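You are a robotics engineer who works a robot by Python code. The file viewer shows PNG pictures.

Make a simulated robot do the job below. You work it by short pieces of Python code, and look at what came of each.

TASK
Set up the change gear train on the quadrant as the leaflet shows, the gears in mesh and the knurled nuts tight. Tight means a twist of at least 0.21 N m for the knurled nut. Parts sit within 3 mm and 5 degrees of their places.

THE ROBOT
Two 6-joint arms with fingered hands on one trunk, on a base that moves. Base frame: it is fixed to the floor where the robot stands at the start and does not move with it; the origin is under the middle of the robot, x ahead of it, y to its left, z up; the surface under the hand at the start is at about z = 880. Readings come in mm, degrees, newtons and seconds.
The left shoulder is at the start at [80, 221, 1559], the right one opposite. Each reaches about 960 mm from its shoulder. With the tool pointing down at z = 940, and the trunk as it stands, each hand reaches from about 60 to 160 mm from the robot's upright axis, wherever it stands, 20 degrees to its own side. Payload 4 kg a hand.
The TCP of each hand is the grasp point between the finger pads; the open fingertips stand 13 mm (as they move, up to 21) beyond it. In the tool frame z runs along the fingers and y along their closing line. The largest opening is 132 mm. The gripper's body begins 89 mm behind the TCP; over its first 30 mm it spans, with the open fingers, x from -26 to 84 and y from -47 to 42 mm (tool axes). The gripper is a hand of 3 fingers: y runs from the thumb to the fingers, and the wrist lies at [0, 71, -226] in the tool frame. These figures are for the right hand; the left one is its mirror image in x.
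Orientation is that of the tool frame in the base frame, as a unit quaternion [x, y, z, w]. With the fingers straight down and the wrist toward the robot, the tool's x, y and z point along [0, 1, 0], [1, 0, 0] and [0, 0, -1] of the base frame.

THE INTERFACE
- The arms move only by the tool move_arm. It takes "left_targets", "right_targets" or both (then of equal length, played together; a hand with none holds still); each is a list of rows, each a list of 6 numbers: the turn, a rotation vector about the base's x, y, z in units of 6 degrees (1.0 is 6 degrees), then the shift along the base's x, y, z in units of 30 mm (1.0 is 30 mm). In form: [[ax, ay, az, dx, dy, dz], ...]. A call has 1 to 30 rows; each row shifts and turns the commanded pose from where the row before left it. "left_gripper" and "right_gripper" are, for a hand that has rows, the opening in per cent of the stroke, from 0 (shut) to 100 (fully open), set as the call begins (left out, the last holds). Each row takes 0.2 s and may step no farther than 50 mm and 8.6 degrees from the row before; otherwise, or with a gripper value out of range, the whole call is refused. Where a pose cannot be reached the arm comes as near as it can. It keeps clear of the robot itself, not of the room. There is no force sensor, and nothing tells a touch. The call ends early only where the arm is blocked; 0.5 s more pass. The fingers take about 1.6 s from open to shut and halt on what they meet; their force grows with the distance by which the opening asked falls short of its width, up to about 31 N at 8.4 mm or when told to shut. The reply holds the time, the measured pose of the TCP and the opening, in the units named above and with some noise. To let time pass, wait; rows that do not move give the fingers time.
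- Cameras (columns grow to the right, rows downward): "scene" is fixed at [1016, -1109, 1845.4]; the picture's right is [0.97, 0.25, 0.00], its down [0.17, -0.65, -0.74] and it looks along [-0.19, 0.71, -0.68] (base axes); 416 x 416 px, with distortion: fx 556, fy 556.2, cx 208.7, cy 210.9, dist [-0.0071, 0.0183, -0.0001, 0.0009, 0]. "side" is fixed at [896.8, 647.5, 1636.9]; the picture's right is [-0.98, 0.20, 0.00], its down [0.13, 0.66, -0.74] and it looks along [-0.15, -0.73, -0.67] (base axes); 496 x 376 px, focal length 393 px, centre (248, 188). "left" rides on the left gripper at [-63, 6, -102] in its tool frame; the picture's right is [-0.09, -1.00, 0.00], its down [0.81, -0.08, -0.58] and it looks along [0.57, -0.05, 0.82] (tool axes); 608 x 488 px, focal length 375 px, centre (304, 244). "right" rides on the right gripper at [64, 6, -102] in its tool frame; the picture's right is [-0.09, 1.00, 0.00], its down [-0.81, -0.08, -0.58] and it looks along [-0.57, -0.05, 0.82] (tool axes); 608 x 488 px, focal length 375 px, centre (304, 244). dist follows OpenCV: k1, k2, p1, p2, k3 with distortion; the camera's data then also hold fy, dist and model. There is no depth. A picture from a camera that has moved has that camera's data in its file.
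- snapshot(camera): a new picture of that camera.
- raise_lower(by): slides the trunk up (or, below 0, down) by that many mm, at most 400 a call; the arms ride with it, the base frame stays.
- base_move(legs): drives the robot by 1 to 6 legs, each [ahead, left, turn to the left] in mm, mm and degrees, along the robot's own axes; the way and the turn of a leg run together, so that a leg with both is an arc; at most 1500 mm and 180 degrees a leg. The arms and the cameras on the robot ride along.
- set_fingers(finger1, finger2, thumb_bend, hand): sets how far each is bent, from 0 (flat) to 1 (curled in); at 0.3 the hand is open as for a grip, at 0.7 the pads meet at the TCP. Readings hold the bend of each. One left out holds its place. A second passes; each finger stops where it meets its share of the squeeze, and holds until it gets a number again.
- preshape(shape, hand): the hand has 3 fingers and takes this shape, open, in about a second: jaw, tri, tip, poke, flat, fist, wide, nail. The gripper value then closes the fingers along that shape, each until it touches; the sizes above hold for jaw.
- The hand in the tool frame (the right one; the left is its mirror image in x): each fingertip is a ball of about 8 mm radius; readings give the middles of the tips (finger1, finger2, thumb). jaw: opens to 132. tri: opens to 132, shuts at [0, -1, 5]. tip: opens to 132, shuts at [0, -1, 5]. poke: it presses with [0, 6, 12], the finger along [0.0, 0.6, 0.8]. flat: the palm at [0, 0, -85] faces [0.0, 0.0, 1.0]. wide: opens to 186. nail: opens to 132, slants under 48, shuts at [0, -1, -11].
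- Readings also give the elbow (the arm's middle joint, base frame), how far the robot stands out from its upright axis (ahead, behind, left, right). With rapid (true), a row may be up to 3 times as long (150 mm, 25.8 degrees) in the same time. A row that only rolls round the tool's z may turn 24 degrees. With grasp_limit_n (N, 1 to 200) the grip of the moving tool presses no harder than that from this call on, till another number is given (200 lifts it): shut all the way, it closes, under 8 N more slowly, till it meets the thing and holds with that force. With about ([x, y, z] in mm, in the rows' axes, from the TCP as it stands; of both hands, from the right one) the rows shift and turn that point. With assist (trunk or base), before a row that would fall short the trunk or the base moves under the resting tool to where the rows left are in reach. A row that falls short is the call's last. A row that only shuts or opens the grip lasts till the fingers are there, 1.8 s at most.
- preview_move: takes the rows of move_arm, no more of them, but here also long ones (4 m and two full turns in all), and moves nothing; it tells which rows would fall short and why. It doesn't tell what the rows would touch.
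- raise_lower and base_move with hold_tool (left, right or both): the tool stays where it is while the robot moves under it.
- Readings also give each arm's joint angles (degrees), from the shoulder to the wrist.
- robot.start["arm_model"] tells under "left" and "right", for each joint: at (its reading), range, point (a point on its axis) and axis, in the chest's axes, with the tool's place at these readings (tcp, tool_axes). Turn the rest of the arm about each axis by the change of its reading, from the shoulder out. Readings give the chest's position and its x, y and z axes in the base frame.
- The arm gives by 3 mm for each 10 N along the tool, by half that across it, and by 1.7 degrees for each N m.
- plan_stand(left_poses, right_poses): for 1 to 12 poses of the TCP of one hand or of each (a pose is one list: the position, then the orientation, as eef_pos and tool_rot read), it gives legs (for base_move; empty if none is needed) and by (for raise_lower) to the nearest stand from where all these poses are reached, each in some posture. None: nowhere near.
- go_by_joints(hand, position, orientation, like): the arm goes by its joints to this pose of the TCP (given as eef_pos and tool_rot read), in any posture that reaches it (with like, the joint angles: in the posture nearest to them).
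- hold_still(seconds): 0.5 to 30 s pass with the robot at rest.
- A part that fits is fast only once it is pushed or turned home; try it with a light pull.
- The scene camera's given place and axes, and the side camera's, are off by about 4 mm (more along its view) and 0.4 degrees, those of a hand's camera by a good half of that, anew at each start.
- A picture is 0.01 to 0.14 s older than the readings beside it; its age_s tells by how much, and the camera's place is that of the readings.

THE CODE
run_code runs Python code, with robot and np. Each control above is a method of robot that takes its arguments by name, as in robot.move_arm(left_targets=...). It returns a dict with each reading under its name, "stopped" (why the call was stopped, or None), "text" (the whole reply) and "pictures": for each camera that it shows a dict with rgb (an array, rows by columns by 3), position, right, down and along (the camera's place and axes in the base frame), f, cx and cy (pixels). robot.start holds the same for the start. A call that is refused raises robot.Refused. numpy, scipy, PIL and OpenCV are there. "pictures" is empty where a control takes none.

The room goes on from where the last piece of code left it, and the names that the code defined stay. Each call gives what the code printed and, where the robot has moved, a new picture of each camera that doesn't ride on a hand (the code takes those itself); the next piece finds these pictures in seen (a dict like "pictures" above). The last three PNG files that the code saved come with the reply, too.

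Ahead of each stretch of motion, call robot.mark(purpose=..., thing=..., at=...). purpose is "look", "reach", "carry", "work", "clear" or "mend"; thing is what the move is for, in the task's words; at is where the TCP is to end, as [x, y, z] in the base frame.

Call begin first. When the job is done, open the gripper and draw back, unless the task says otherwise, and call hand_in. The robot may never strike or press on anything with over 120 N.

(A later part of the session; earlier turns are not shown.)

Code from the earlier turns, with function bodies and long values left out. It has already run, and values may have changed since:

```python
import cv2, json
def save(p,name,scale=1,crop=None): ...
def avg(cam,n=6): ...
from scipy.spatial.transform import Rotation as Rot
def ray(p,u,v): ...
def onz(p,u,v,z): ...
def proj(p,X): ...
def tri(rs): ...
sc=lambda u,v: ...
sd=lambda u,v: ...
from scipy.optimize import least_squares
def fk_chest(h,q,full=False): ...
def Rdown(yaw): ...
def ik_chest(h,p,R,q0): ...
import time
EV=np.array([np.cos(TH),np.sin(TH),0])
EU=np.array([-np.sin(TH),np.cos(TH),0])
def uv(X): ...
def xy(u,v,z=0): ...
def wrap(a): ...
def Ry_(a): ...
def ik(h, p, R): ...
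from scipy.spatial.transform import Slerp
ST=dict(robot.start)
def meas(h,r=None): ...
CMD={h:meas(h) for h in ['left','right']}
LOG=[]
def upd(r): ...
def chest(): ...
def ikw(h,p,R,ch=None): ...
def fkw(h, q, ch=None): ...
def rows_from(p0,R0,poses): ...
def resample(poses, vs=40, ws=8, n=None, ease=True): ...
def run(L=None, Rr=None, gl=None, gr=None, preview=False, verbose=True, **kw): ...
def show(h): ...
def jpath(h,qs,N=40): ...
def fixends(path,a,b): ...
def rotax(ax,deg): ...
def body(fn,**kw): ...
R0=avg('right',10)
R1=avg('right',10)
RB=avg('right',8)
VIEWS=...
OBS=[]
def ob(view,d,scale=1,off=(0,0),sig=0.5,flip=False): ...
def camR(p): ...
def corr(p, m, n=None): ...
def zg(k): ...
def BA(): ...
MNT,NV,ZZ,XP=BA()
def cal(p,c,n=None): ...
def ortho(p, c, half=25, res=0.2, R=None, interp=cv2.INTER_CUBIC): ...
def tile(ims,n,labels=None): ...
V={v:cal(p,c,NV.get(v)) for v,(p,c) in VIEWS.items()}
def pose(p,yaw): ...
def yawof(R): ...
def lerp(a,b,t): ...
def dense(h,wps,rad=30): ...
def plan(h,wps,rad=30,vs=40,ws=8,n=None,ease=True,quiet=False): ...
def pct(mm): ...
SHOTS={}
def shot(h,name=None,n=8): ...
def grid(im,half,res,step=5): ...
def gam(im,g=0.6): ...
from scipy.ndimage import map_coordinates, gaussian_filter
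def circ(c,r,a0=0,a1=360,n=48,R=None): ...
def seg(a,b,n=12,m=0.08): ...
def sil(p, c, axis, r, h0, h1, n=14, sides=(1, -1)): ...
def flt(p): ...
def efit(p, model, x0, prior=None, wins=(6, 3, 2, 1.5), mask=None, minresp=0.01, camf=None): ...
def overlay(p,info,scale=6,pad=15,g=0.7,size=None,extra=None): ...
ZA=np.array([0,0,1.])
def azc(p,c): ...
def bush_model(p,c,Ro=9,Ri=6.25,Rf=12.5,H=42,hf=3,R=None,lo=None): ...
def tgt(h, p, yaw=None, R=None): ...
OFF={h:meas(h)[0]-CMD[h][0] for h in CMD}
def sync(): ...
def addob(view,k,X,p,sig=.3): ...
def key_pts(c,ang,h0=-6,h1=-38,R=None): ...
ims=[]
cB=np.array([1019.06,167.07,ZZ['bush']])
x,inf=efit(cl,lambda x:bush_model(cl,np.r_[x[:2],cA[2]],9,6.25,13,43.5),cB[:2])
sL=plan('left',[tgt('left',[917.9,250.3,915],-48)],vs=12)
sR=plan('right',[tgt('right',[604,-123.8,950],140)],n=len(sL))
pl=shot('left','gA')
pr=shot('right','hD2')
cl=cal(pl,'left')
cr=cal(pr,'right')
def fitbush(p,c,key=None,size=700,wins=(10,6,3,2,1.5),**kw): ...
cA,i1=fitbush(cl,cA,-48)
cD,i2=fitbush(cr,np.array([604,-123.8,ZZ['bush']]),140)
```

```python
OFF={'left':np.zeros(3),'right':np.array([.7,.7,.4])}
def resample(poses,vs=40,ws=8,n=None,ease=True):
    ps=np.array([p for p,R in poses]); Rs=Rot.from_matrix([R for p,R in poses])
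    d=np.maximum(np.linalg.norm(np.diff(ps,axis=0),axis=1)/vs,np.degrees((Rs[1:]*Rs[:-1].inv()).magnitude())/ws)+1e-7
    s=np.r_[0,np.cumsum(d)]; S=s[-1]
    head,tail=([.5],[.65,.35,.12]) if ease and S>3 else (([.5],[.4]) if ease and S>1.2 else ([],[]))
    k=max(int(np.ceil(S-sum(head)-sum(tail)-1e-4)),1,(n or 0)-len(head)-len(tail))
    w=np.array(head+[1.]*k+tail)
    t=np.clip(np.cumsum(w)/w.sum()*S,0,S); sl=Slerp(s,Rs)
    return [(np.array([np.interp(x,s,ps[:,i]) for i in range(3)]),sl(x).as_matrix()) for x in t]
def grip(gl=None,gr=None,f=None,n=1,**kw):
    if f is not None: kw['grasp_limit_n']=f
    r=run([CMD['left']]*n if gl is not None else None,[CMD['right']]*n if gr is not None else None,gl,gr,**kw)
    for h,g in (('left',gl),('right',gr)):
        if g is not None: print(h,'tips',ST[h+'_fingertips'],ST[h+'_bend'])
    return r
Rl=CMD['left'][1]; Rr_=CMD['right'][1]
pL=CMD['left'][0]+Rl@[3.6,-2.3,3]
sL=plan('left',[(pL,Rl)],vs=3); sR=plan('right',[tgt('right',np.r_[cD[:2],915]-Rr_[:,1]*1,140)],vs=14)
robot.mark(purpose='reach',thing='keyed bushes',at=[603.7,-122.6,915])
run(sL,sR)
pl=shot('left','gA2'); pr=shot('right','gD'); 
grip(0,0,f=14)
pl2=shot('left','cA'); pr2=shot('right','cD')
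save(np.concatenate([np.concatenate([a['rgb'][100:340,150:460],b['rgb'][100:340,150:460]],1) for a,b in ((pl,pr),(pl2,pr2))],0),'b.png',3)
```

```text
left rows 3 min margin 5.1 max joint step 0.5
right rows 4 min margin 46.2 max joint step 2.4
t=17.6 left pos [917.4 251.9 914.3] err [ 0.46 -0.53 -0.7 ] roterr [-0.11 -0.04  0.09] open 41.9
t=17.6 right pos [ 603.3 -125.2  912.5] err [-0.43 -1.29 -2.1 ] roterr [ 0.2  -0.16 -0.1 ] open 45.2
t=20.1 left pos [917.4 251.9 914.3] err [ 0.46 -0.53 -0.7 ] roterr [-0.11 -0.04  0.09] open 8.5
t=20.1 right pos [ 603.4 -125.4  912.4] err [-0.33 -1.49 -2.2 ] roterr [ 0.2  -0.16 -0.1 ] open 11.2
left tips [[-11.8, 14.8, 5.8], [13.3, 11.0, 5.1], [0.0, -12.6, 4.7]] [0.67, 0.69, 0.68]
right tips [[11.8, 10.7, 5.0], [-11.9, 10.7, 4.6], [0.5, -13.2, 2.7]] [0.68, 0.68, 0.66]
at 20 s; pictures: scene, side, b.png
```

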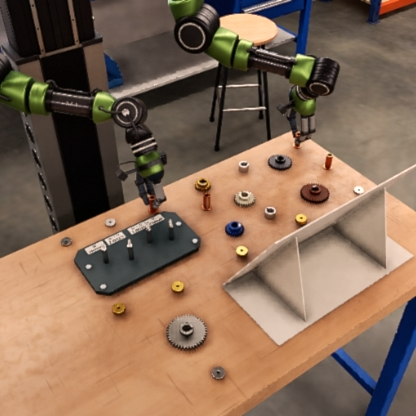

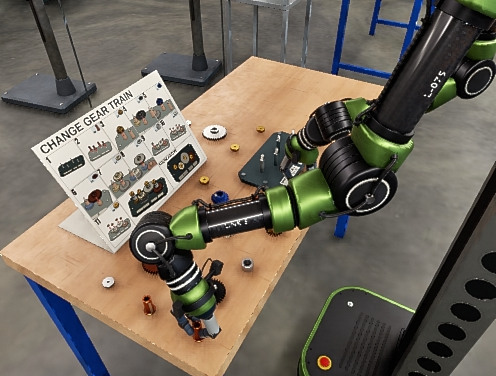

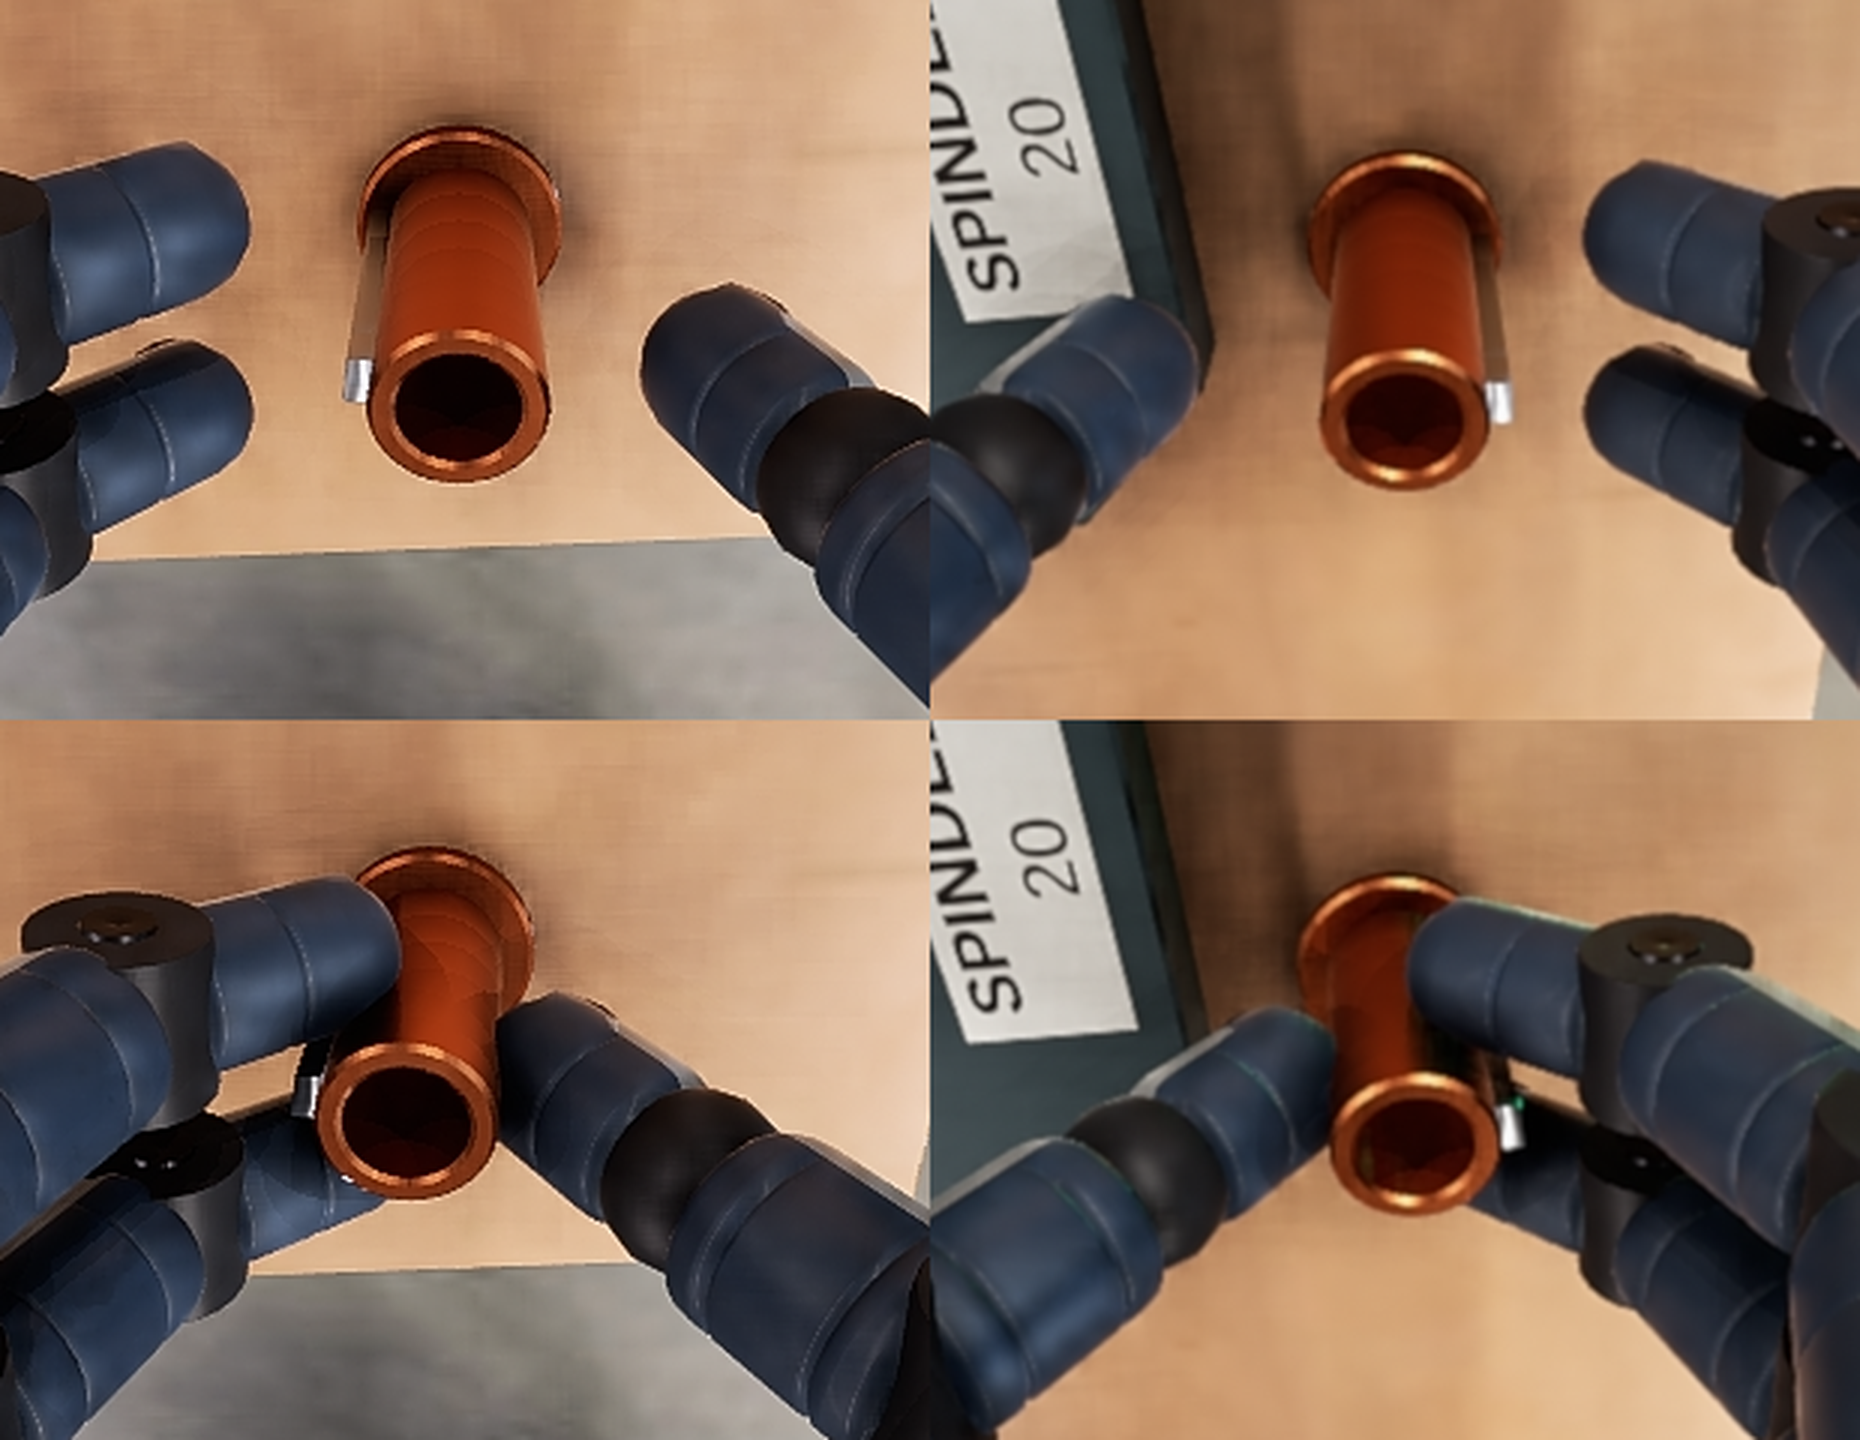

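```python
for nm,h,c in [('hA','left',cA),('gA','left',cA),('gA2','left',cA),('hD2','right',cD),('gD','right',cD)]:
    p=cal(SHOTS[nm],h); x,inf=efit(p,lambda x:bush_model(p,x[:3],9,6.25,13,43.5),c,wins=(10,6,3,2,1.5),prior=np.array([5,5,3])); 
    x2,inf2=efit(p,lambda x:bush_model(p,np.r_[x[:2],924],9,6.25,13,43.5),c[:2],wins=(10,6,3,2,1.5))
    st=SHOTS[nm]['st']; P_,R_=meas(h,st)
    print(nm,x,x2,round(inf['frac'],2),'tcp',P_,'err',P_-SHOTS[nm]['cmd'][0],'cam in tool',R_.T@(SHOTS[nm]['position']-P_))
def fingermask(p,dil=3):
    im=gaussian_filter(p['rgb'].astype(np.float32),(1,1,0)); m=(im[...,2]>im[...,0]+4)&(im[...,2]>im[...,1]+3)
    return cv2.dilate(m.astype(np.uint8),np.ones((2*dil+1,2*dil+1),np.uint8))>0
def tiltR(a,b): return Rot.from_rotvec(np.radians([a,b,0])).as_matrix()
def heldbush(p,c0,zs=.5,wins=(12,8,5,3,2,1.5),t0=(0,0)):
    x,inf=efit(p,lambda x:bush_model(p,x[:3],9,6.25,13,43.5,R=tiltR(*x[3:5])),np.r_[c0,t0],wins=wins,prior=np.array([5,5,zs,5,5]),mask=fingermask(p))
    return x,inf
ims=[]
for nm,h,c in [('cA','left',cA+[3,-3,0]),('cD','right',cD)]:
    p=cal(SHOTS[nm],h); x,inf=heldbush(p,c); P_,R_=meas(h,SHOTS[nm]['st'])
    ax=tiltR(*x[3:5])[:,2]; print(nm,x,inf['frac'],inf['rms'],'top in tool',R_.T@(x[:3]-P_),'axis in tool',R_.T@ax*57.3); ims.append(overlay(p,inf,size=700))
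save(tile(ims,2),'a.png')
```

```text
hA [917.44 250.33 925.2 ] [917.92 250.27] 0.89 tcp [919.6 253.6 959. ] err [ 2.1   1.99 -3.  ] cam in tool [ -63.06    6.87 -103.87]
gA [918.55 252.46 922.9 ] [917.97 251.78] 0.8 tcp [915.9 247.9 918. ] err [ 0.1  -0.41  0.  ] cam in tool [ -63.51    6.91 -101.7 ]
gA2 [918.55 252.79 921.86] [917.44 251.57] 0.8 tcp [917.4 251.9 914.3] err [ 0.46 -0.53 -0.7 ] cam in tool [ -63.24    6.87 -101.84]
hD2 [ 606.85 -119.45  916.13] [ 603.7  -122.54] 0.61 tcp [ 604.3 -123.6  951.3] err [0.88 0.87 1.  ] cam in tool [  62.68    5.29 -101.68]
gD [ 604.86 -120.65  922.86] [ 604.31 -121.2 ] 0.93 tcp [ 603.3 -125.2  912.5] err [-0.43 -1.29 -2.1 ] cam in tool [  61.07    5.72 -104.57]
cA [920.8  247.58 924.14   2.41   0.82] 0.6296296296296297 0.21954735977712878 top in tool [-0.38  5.5  -9.83] axis in tool [ -1.05   2.44 -57.24]
cD [ 601.46 -122.81  927.7     2.     -5.53] 0.5370370370370371 0.30750229292125214 top in tool [ -0.8    3.16 -15.3 ] axis in tool [  4.83   2.94 -57.02]
at 20 s; pictures: a.png
```

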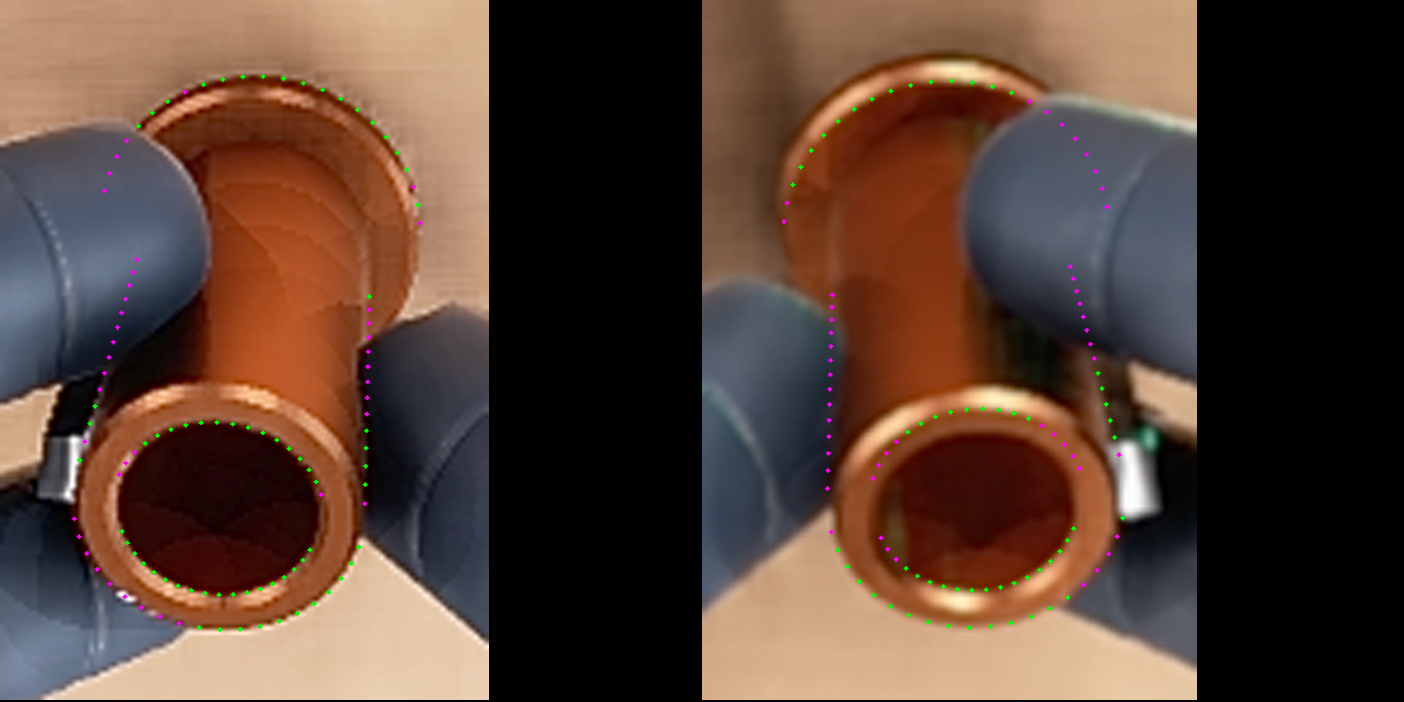

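```python
np.set_printoptions(precision=2,suppress=True,linewidth=200)
for nm,s in SHOTS.items():
    P_,R_=s['cmd']; h=s['hand']; nom=np.array([-63.5 if h=='left' else 63.5,6,-102])
    print(nm,h,'cam-derived TCP - cmd',s['position']-R_@nom-P_,'| reading - cmd',meas(h,s['st'])[0]-P_,'| cam rot',np.degrees(Rot.from_matrix(R_.T@camR(s)).as_rotvec()))
for st,c in LOG:
    print(st['time_s'],[meas(h,st)[0]-c[h][0] for h in c],st['chest position'],st['robot x, y, heading'])
```

```text
hA left cam-derived TCP - cmd [ 2.58  0.77 -1.  ] | reading - cmd [ 2.1   1.99 -3.  ] | cam rot [-26.48  28.99 -92.29]
hD right cam-derived TCP - cmd [1.8  1.05 2.  ] | reading - cmd [ 0.58  0.67 -0.3 ] | cam rot [-26.75 -29.49  92.03]
gA left cam-derived TCP - cmd [ 0.77 -1.16 -0.3 ] | reading - cmd [ 0.1  -0.41  0.  ] | cam rot [-26.55  29.14 -92.17]
hD2 right cam-derived TCP - cmd [1.6  0.75 0.4 ] | reading - cmd [0.88 0.87 1.  ] | cam rot [-26.74 -29.39  92.1 ]
gA2 left cam-derived TCP - cmd [ 1.24 -0.88 -0.8 ] | reading - cmd [ 0.46 -0.53 -0.7 ] | cam rot [-26.54  29.21 -92.12]
gD right cam-derived TCP - cmd [0.98 0.1  0.2 ] | reading - cmd [-0.43 -1.29 -2.1 ] | cam rot [-26.73 -29.39  92.08]
cA left cam-derived TCP - cmd [ 1.34 -0.88 -0.8 ] | reading - cmd [ 0.46 -0.53 -0.7 ] | cam rot [-26.53  29.19 -92.12]
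cD right cam-derived TCP - cmd [1.08 0.   0.  ] | reading - cmd [-0.33 -1.49 -2.2 ] | cam rot [-26.72 -29.4   92.1 ]
1.2 [array([ 0.6, -1.6, 29.8]), array([ 0.3, -0.3, 30. ])] [6.0, -0.1, 1587.8] [2.6, 1.6, -0.0]
7.2 [array([-6.92, -0.37,  1.76]), array([-3.9,  2.6,  2.7])] [2.2, -0.6, 1587.0] [2.6, 1.6, -0.0]
10.5 [array([ 298.58, -329.57,    3.06]), array([ 192.4, -114.7,    2.6])] [313.3, 98.3, 1586.6] [308.9, 99.3, -41.3]
14.1 [array([ 2.1 ,  1.99, -3.  ]), array([ 0.58,  0.67, -0.3 ])] [315.1, 99.3, 1587.1] [308.9, 99.3, -41.3]
16.2 [array([ 0.1 , -0.41,  0.  ]), array([0.88, 0.87, 1.  ])] [315.2, 99.1, 1587.1] [308.9, 99.3, -41.3]
17.6 [array([ 0.46, -0.53, -0.7 ]), array([-0.43, -1.29, -2.1 ])] [315.2, 99.1, 1587.1] [308.9, 99.3, -41.3]
20.1 [array([ 0.46, -0.53, -0.7 ]), array([-0.33, -1.49, -2.2 ])] [315.2, 99.1, 1587.1] [308.9, 99.2, -41.3]
at 20 s; pictures: none, as the robot has not moved
```

```python
STUD=[XP[f's{i}top'].copy() for i in range(4)]
OFF={'left':np.array([.7,-.6,-.5]),'right':np.array([.8,.2,0.])}
def up(h,dz,dyaw=0): return (CMD[h][0]+[0,0,dz],rotax(ZA,dyaw)@CMD[h][1])
hov=tgt('right',np.r_[STUD[3][:2],999]-Rdown(100)[:,1]*1,100)
sR=plan('right',[up('right',45),(np.r_[CMD['right'][0][:2]*.7+hov[0][:2]*.3,1008],Rdown(128)),(np.r_[hov[0][:2],1008],hov[1]),hov],rad=[25,40,8],vs=32)
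wait=pose(xy(700,600,1000),-125)
sL=plan('left',[up('left',40,-12),wait],rad=25,vs=30,n=len(sR))
run(sL,sR,preview=True)
robot.mark(purpose='carry',thing='keyed bush onto the leadscrew stud',at=hov[0].tolist())
run(sL,sR)
pr=shot('right','D_s3'); pl=shot('left','waitA')
save(pr,'r.png',2.5); save(pl,'l.png',2.5)
```

```text
right rows 11 min margin 37.8 max joint step 5.7
left rows 13 min margin 5.2 max joint step 7.6
every row is in reach
left fingertips at the last pose, as now bent (base frame): [[893.0, 146.0, 993.0], [915.0, 135.0, 994.0], [918.0, 160.0, 995.0]]
right fingertips at the last pose, as now bent (base frame): [[548.0, -320.0, 993.0], [572.0, -316.0, 993.0], [564.0, -342.0, 995.0]]
t=23.4 left pos [912.1 149.2 998.9] err [ 2.52 -1.36 -1.1 ] roterr [ 0.29  0.15 -0.02] open 8.3
t=23.4 right pos [ 562.1 -329.9  995.6] err [ 0.57 -1.1  -3.4 ] roterr [ 0.12 -0.1  -0.02] open 10.4
at 23 s; pictures: scene, side, r.png, l.png
```

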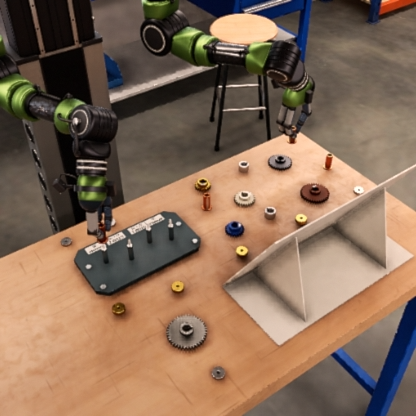

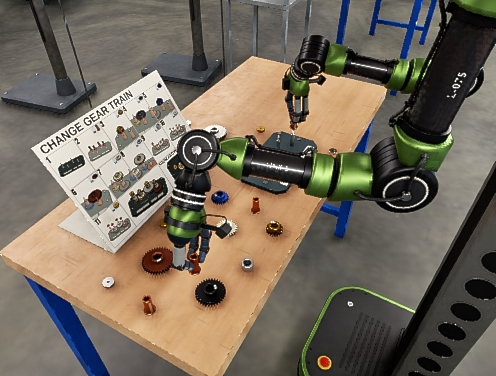

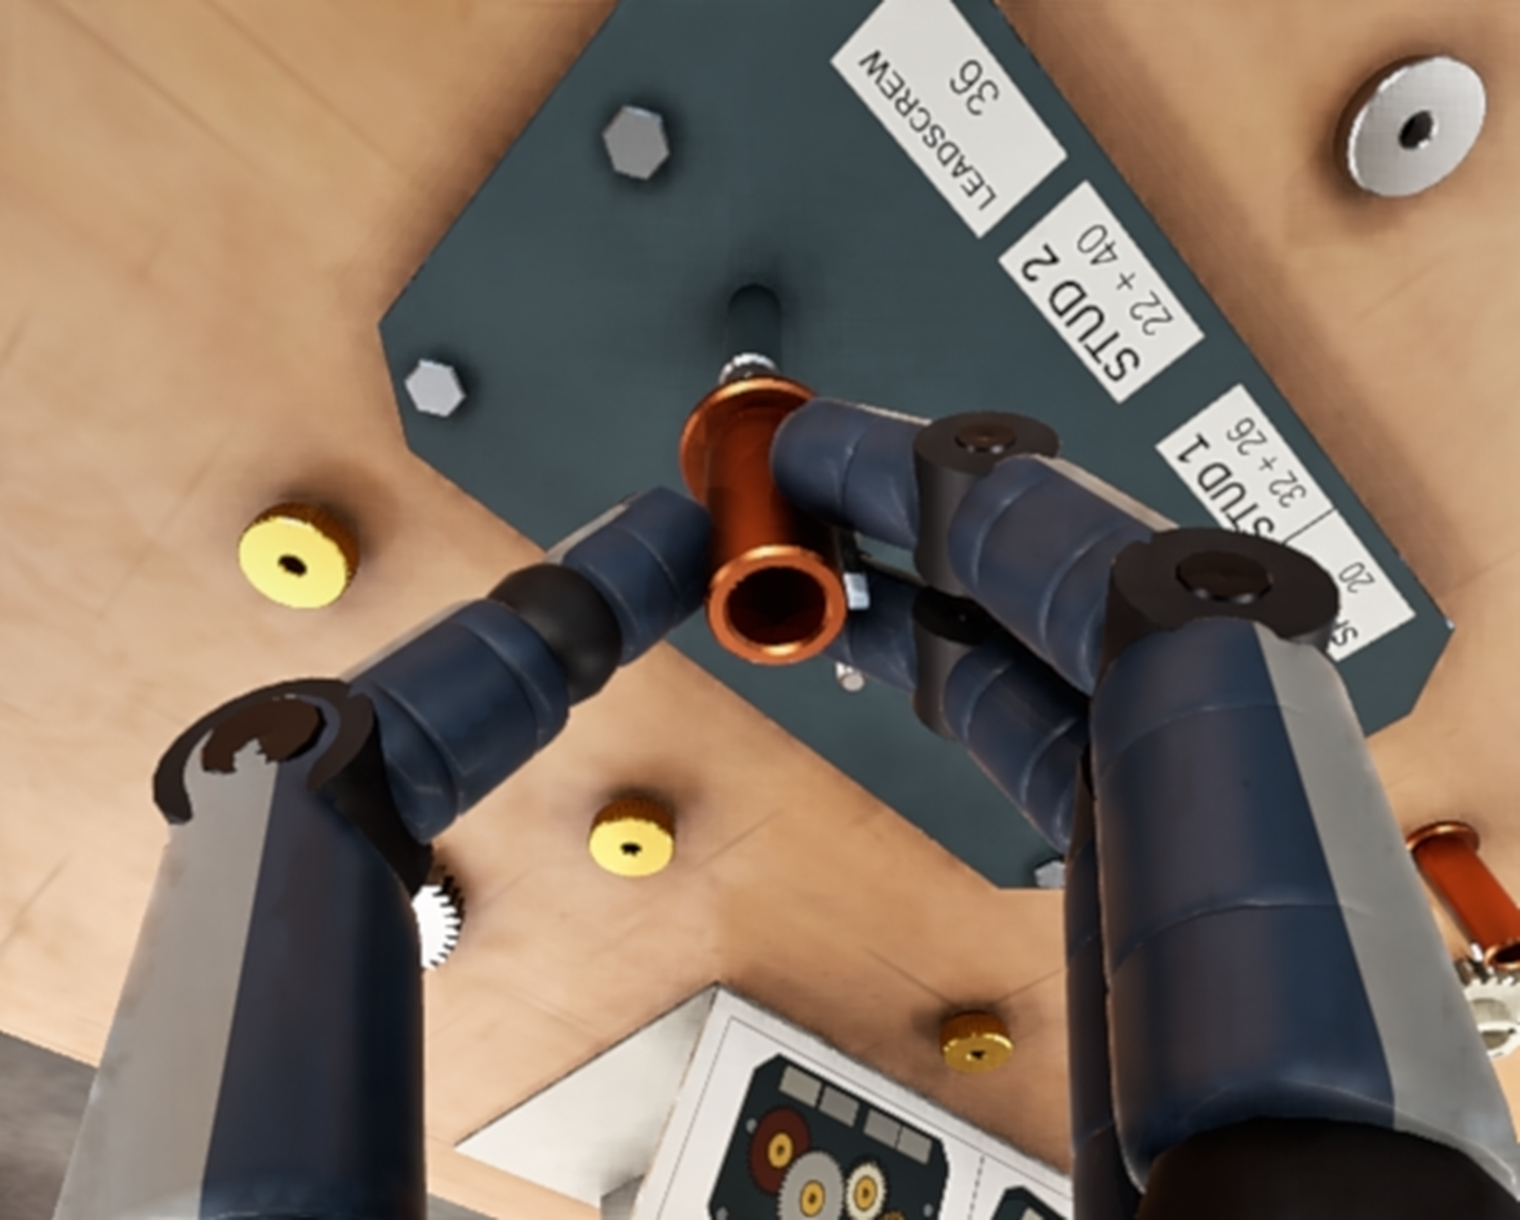

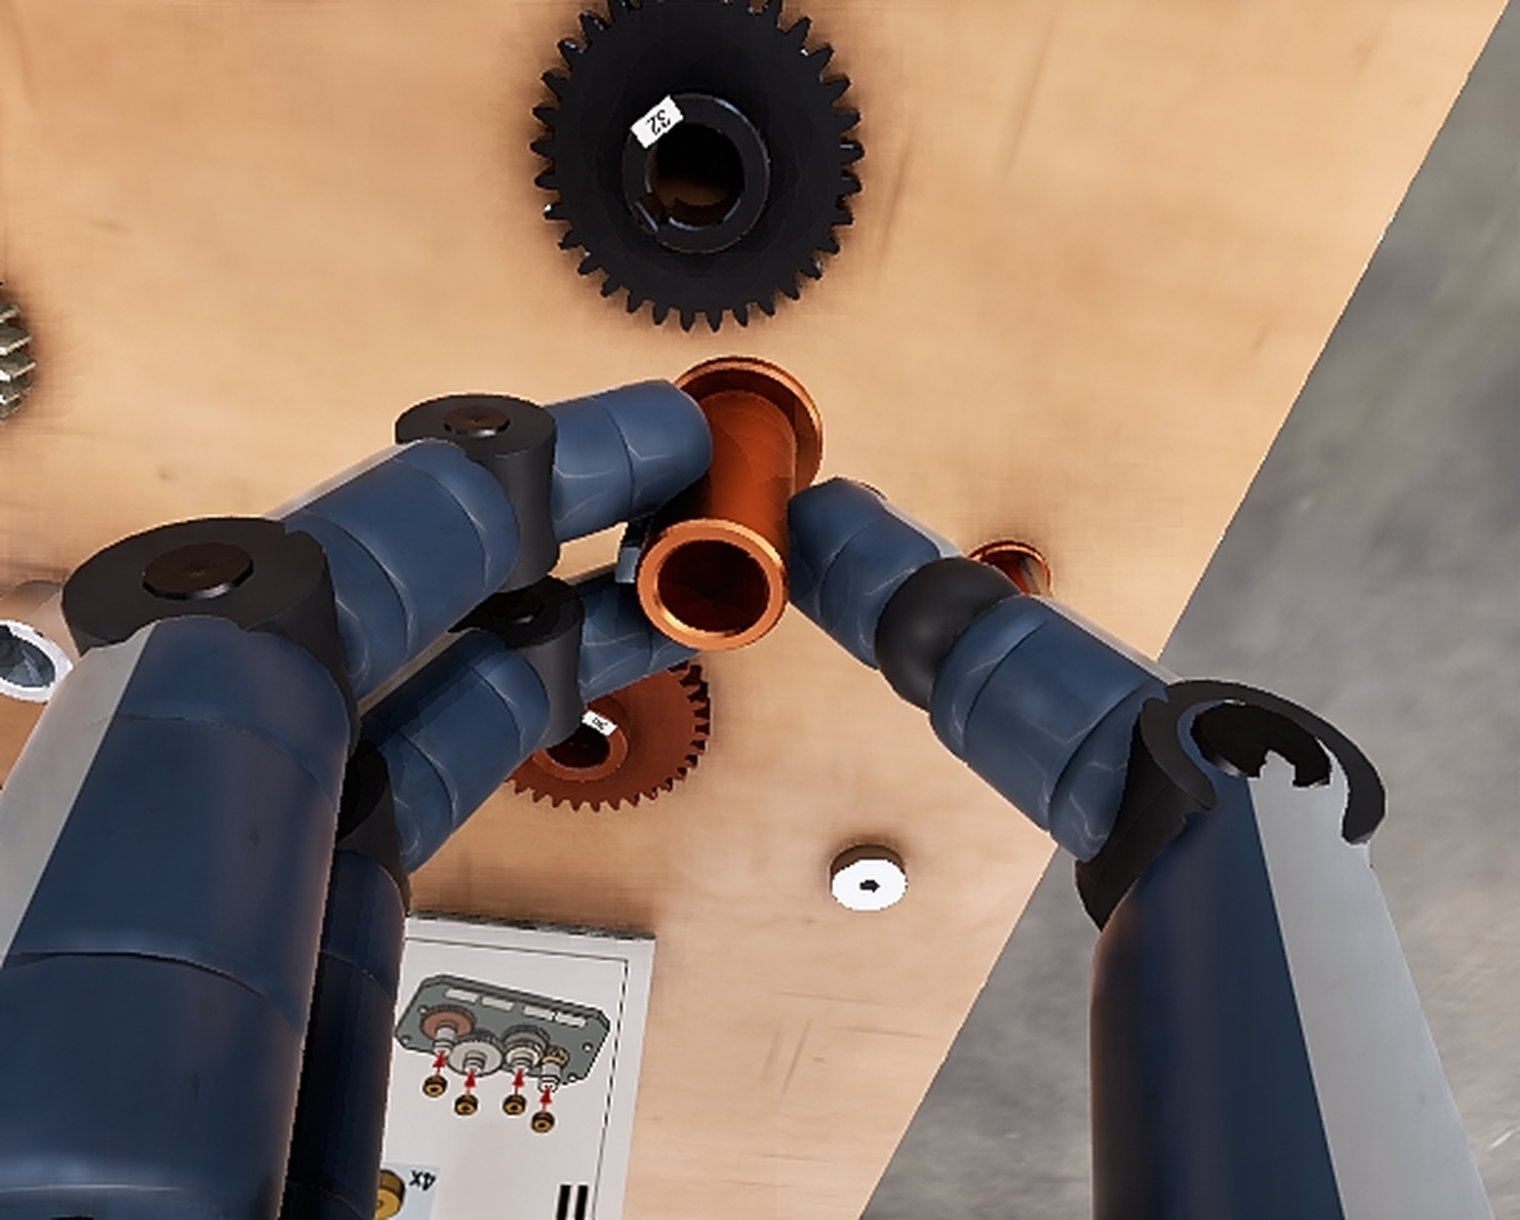

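```python
def edges(p,q,E,w,mask=None,minresp=0.012):
    F=flt(p); H,W=F.shape[:2]
    Pp=np.concatenate([e[0] for e in E]); T=np.concatenate([e[1] for e in E]); pol=np.concatenate([np.full(len(e[0]),e[2]) for e in E])
    u=proj(q,Pp); t=proj(q,Pp+T*.05)-u; t/=np.linalg.norm(t,axis=1,keepdims=True); front=((Pp-q['position'])@q['along'])>20
    nrm=np.stack([-t[:,1],t[:,0]],1); s=np.arange(-w-.5,w+.51,.25); prof=0
    for k in (-1,0,1):
        Q=u[:,None]+nrm[:,None]*s[None,:,None]+t[:,None]*k*.8
        prof=prof+np.stack([map_coordinates(F[...,c],[Q[...,1],Q[...,0]],order=1,mode='nearest') for c in range(3)],-1)/3
    g=prof[:,4:]-prof[:,:-4]; s=s[2:-2]
    G=np.where(pol[:,None]==0,np.linalg.norm(g,axis=2)/1.73,g.mean(2)*np.sign(pol[:,None])); Gw=G*np.exp(-.5*(s/(w*1.2))**2)
    i=Gw.argmax(1); ok=(i>0)&(i<len(s)-1); i=np.clip(i,1,len(s)-2); ar=np.arange(len(i))
    a,b,c=G[ar,i-1],G[ar,i],G[ar,i+1]; d=s[i]+np.clip(.25*.5*(a-c)/np.minimum(a-2*b+c,-1e-9),-.4,.4)
    ok&=front&(b>np.where(np.abs(pol)>1,.07,minresp))&(u[:,0]>3)&(u[:,0]<W-4)&(u[:,1]>3)&(u[:,1]<H-4)
    if mask is not None: ok&=~mask[np.clip(u[:,1].round().astype(int),0,H-1),np.clip(u[:,0].round().astype(int),0,W-1)]
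    return u+nrm*d[:,None],nrm,np.sqrt(np.clip(b/0.06,0.05,1))*ok
def pts(E): return np.concatenate([e[0] for e in E])
cr=cal(SHOTS['D_s3'],'right')
for a in [(380,325),(410,452),(1452,627),(1410,714),(1000,886)]: print(uv(onz(cr,a[0]/2.5-.5,a[1]/2.5-.5,894)))
for a in [(418,875),(475,968),(870,1137),(985,1124)]: print(uv(onz(V['R1'],a[0]/3-.5,a[1]/3-.5,894)))
for a in [(1072,1076),(606,1222),(1126,960)]: print(uv(onz(V['RB'],a[0]/4-.5,a[1]/4-.5,894)))
Ruv=np.stack([EV,EU,ZA],1)
save(np.concatenate([ortho(cr,xy(68,670,896.7),50,.1,Ruv),ortho(V['RB'],xy(311,670,896.7),50,.1,Ruv)],1),'a.png')
```

```text
[ 51.05 702.06]
[ 72.78 724.14]
[305.26 568.81]
[328.34 590.59]
[305.56 722.82]
[ 72.71 570.5 ]
[ 51.96 592.06]
[ 51.03 703.77]
[ 73.27 725.5 ]
[328.3  591.54]
[327.8 702.9]
[306.27 569.93]
at 23 s; pictures: none, as the robot has not moved
```

```python
PM=dict(yaw=0.,z=894.2,lu0=270.3,lu1=222.7,lu2=160.6,lu3=108.0,lw=46.6,lv0=575.8,lv1=597.8,u0=51.,u1=328.,v0=569.5,v1=724.5,ch=22.,zo=-.3,
        s0u=270.6,s0v=667.,s1u=222.9,s1v=644.,s2u=161.,s2v=666.5,s3u=108.5,s3v=641.2,hs=44.,ht=63.,rs=6.,rt=3.)
def PW(M,u,v,h=0):
    a=np.radians(M['yaw']); du,dv=u-190,v-650
    return xy(190+du*np.cos(a)+dv*np.sin(a),650-du*np.sin(a)+dv*np.cos(a),M['z']+h)
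def stud(i,h=0,M=None): M=M or PM; return PW(M,M[f's{i}u'],M[f's{i}v'],h)
def poly_edges(P_,pol,step=3.5,m=1.2):
    E=[]; n=len(P_)
    for i in range(n):
        a,b=P_[i],P_[(i+1)%n]; L=np.linalg.norm(b-a); E.append(seg(a,b,max(3,int(round(L/step/2))*2),m/L)+(pol,))
    return E
def plate_model(M,q,studs=(),M0=None):
    M0=M0 or M; E=[]
    for i in range(4):
        u=M[f'lu{i}']; w=M['lw']/2; C=[PW(M,u-w,M['lv0']),PW(M,u-w,M['lv1']),PW(M,u+w,M['lv1']),PW(M,u+w,M['lv0'])]
        for j in range(4):
            if (i,j) in ((0,0),(1,2)): continue
            E.append(seg(C[j],C[(j+1)%4],14 if j%2 else 8,.06)+(-2,))
    c=M['ch']; O=[(M['u0'],M['v0']+c),(M['u0'],M['v1']-c),(M['u0']+c,M['v1']),(M['u1']-c,M['v1']),(M['u1'],M['v1']-c),(M['u1'],M['v0']+c),(M['u1']-c,M['v0']),(M['u0']+c,M['v0'])]
    O=[PW(M,u,v,M['zo']) for u,v in O]
    for j in range(8):
        a,b=O[j],O[(j+1)%8]; n=np.cross(b-a,ZA); n/=np.linalg.norm(n)
        if (q['pos0']-a)@n<-8: E.append(seg(a,b,[20,6,40,6,20,6,40,6][j],.06)+(2,))
    for i in studs:
        b=stud(i,0,M); a=azc({'position':q['pos0']},stud(i,0,M0))
        E+=[e+(0,) for e in sil(q,b,ZA,M['rs'],3,M['hs']-3,16)]
        E+=[circ(b,M['rs'],a-65,a+65,8)+(0,)]
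        E+=[e+(-1,) for e in sil(q,b,ZA,M['rt'],M['hs']+10,M['ht']-1.5,8)]
        E+=[circ(b+ZA*(M['ht']-.5),M['rt']-.2,a+115,a+245,6)+(-1,),circ(b+ZA*(M['hs']-1),M['rs'],a-100,a+100,12)+(-1,)]
    return E
def fingermask(p,dil=3):
    im=gaussian_filter(p['rgb'].astype(np.float32),(1,1,0)); m=(im[...,2]>im[...,1]+7)&(im[...,2]>im[...,0]+7)&(im[...,2]-im[...,1]>0.8*(im[...,1]-im[...,0]))
    m=cv2.morphologyEx(m.astype(np.uint8),cv2.MORPH_OPEN,np.ones((3,3),np.uint8))
    return cv2.dilate(m,np.ones((2*dil+1,2*dil+1),np.uint8))>0
PV={'R0':(R0,'right',(1,2,3)),'R1':(R1,'right',(1,2,3)),'RB':(RB,'right',(0,1,2)),'hD':(SHOTS['hD'],'right',()),'hD2':(SHOTS['hD2'],'right',()),'gD':(SHOTS['gD'],'right',()),'D_s3':(SHOTS['D_s3'],'right',(3,))}
PN={}
def platefit(wins=(5,3,2,1.5),fixed=(),mprior=None):
    global PM
    keys=[k for k in PM if k not in fixed]; vs=list(PV); M0=dict(PM)
    sg={k:3. for k in keys}; sg.update(yaw=1.,zo=.5,rs=.1,rt=.1,z=1.5)
    x=np.r_[[PM[k] for k in keys],MNT['left'],MNT['right'],np.concatenate([PN.get(v,np.zeros(6)) for v in vs])]; nk=len(keys)
    def un(x):
        M=dict(M0); M.update(zip(keys,x[:nk])); mt={'left':x[nk:nk+6],'right':x[nk+6:nk+12]}; Q={}
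        for i,v in enumerate(vs):
            q=corr(PV[v][0],mt[PV[v][1]],x[nk+12+6*i:nk+18+6*i]); q['pos0']=PV[v][0]['position']; Q[v]=q
        return M,mt,Q
    masks={v:fingermask(PV[v][0]) for v in vs}; x00=x.copy()
    for w in wins:
        M,mt,Q=un(x); T={v:edges(PV[v][0],Q[v],plate_model(M,Q[v],PV[v][2],M0),w,masks[v]) for v in vs}
        def f(x,full=False):
            M,mt,Q=un(x); r={v:((proj(Q[v],pts(plate_model(M,Q[v],PV[v][2],M0)))-T[v][0])*T[v][1]).sum(1) for v in vs}
            if full: return r
            rr=np.concatenate([r[v]*T[v][2]/.5 for v in vs]); cs=max(1,w/2); rr=np.sign(rr)*cs*np.sqrt(np.log1p((rr/cs)**2))
            d=[np.linalg.norm(stud(i,0,M)-stud(i+1,0,M)) for i in range(3)]
            pr=[(x[:nk]-x00[:nk])/[sg[k] for k in keys]]+[(mt[h]-MPRI[h][0])/MPRI[h][1] for h in mt]+[x[nk+12:]/np.tile([.08]*3+[.6]*3,len(vs)),[(d[0]-52-(d[1]-66))/.15,(d[2]-58-(d[1]-66))/.15,(d[1]-66.2)/.3]]
            return np.concatenate([rr]+pr)
        s=least_squares(f,x,max_nfev=12); x=s.x
    PM,mt,Q=un(x); r=f(x,True); MNT.update(mt)
    for i,v in enumerate(vs): PN[v]=x[nk+12+6*i:nk+18+6*i]
    info={v:dict(u=proj(Q[v],pts(plate_model(PM,Q[v],PV[v][2],M0))),inl=(T[v][2]>0)&(np.abs(r[v])<.7)) for v in vs}
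    print({k:round(float(v),2) for k,v in PM.items()}); print(mt); print(PN); print([np.linalg.norm(stud(i)-stud(i+1)) for i in range(3)])
    print('sd',np.sqrt(np.diag(np.linalg.inv(s.jac.T@s.jac)))[:nk+12])
    return info,Q
MPRI={h:(MNT[h].copy(),np.array([.15]*3+[1.2,1.2,1.8])) for h in ['left','right']}
t0=time.time(); info,Q=platefit(); print(time.time()-t0)
def ovfull(p,inf,scale=2.5):
    im=cv2.resize(gam(p['rgb'],.8),None,fx=scale,fy=scale,interpolation=cv2.INTER_CUBIC)
    for q,k in zip(inf['u'],inf['inl']):
        if np.abs(q).max()<2000: cv2.circle(im,tuple(((q+.5)*scale*8).round().astype(int)),12,(0,255,0) if k else (255,0,255),-1,cv2.LINE_AA,3)
    return im
save(ovfull(R1,info['R1'],3),'p1.png'); save(ovfull(RB,info['RB'],4)[:1400,:1400],'p2.png'); save(ovfull(SHOTS['D_s3'],info['D_s3'],3),'p3.png')
```

```text
{'yaw': -0.02, 'z': 893.98, 'lu0': 270.69, 'lu1': 223.11, 'lu2': 160.85, 'lu3': 108.08, 'lw': 46.66, 'lv0': 575.04, 'lv1': 597.61, 'u0': 49.88, 'u1': 329.37, 'v0': 569.78, 'v1': 725.93, 'ch': 21.68, 'zo': -1.08, 's0u': 270.56, 's0v': 666.29, 's1u': 223.17, 's1v': 644.14, 's2u': 160.89, 's2v': 666.74, 's3u': 108.04, 's3v': 642.15, 'hs': 44.46, 'ht': 63.36, 'rs': 5.9, 'rt': 2.22}
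{'left': array([-0.05,  0.01, -0.02,  0.94,  0.46,  3.39]), 'right': array([-0.11, -0.32, -0.12,  1.77, -0.28, -4.38])}
{'R0': array([ 0.01,  0.03, -0.03,  0.49, -0.43, -0.46]), 'R1': array([ 0.01, -0.01,  0.06, -0.5 ,  0.53, -0.15]), 'RB': array([ 0.02,  0.02,  0.01, -0.28,  0.62, -0.31]), 'hD': array([ 0.01, -0.01,  0.  ,  0.1 ,  0.11,  0.  ]), 'hD2': array([-0.  , -0.01,  0.  , -0.01,  0.17,  0.5 ]), 'gD': array([-0.04,  0.03, -0.  , -0.27, -0.59,  0.03]), 'D_s3': array([-0.04, -0.05, -0.06,  0.41, -0.4 ,  0.43])}
[np.float64(52.31092983668829), np.float64(66.24818396700161), np.float64(58.29555457709358)]
sd [0.12 1.09 0.36 0.33 0.35 0.41 0.12 0.29 0.3  0.57 0.48 0.4  0.52 0.24 0.21 0.36 0.4  0.32 0.35 0.35 0.37 0.41 0.34 0.13 0.19 0.02 0.05 0.15 0.15 0.15 1.2  1.2  1.8  0.05 0.08 0.1  0.31 0.66 0.93]
28.05735182762146
at 23 s; pictures: p1.png, p2.png, p3.png
```

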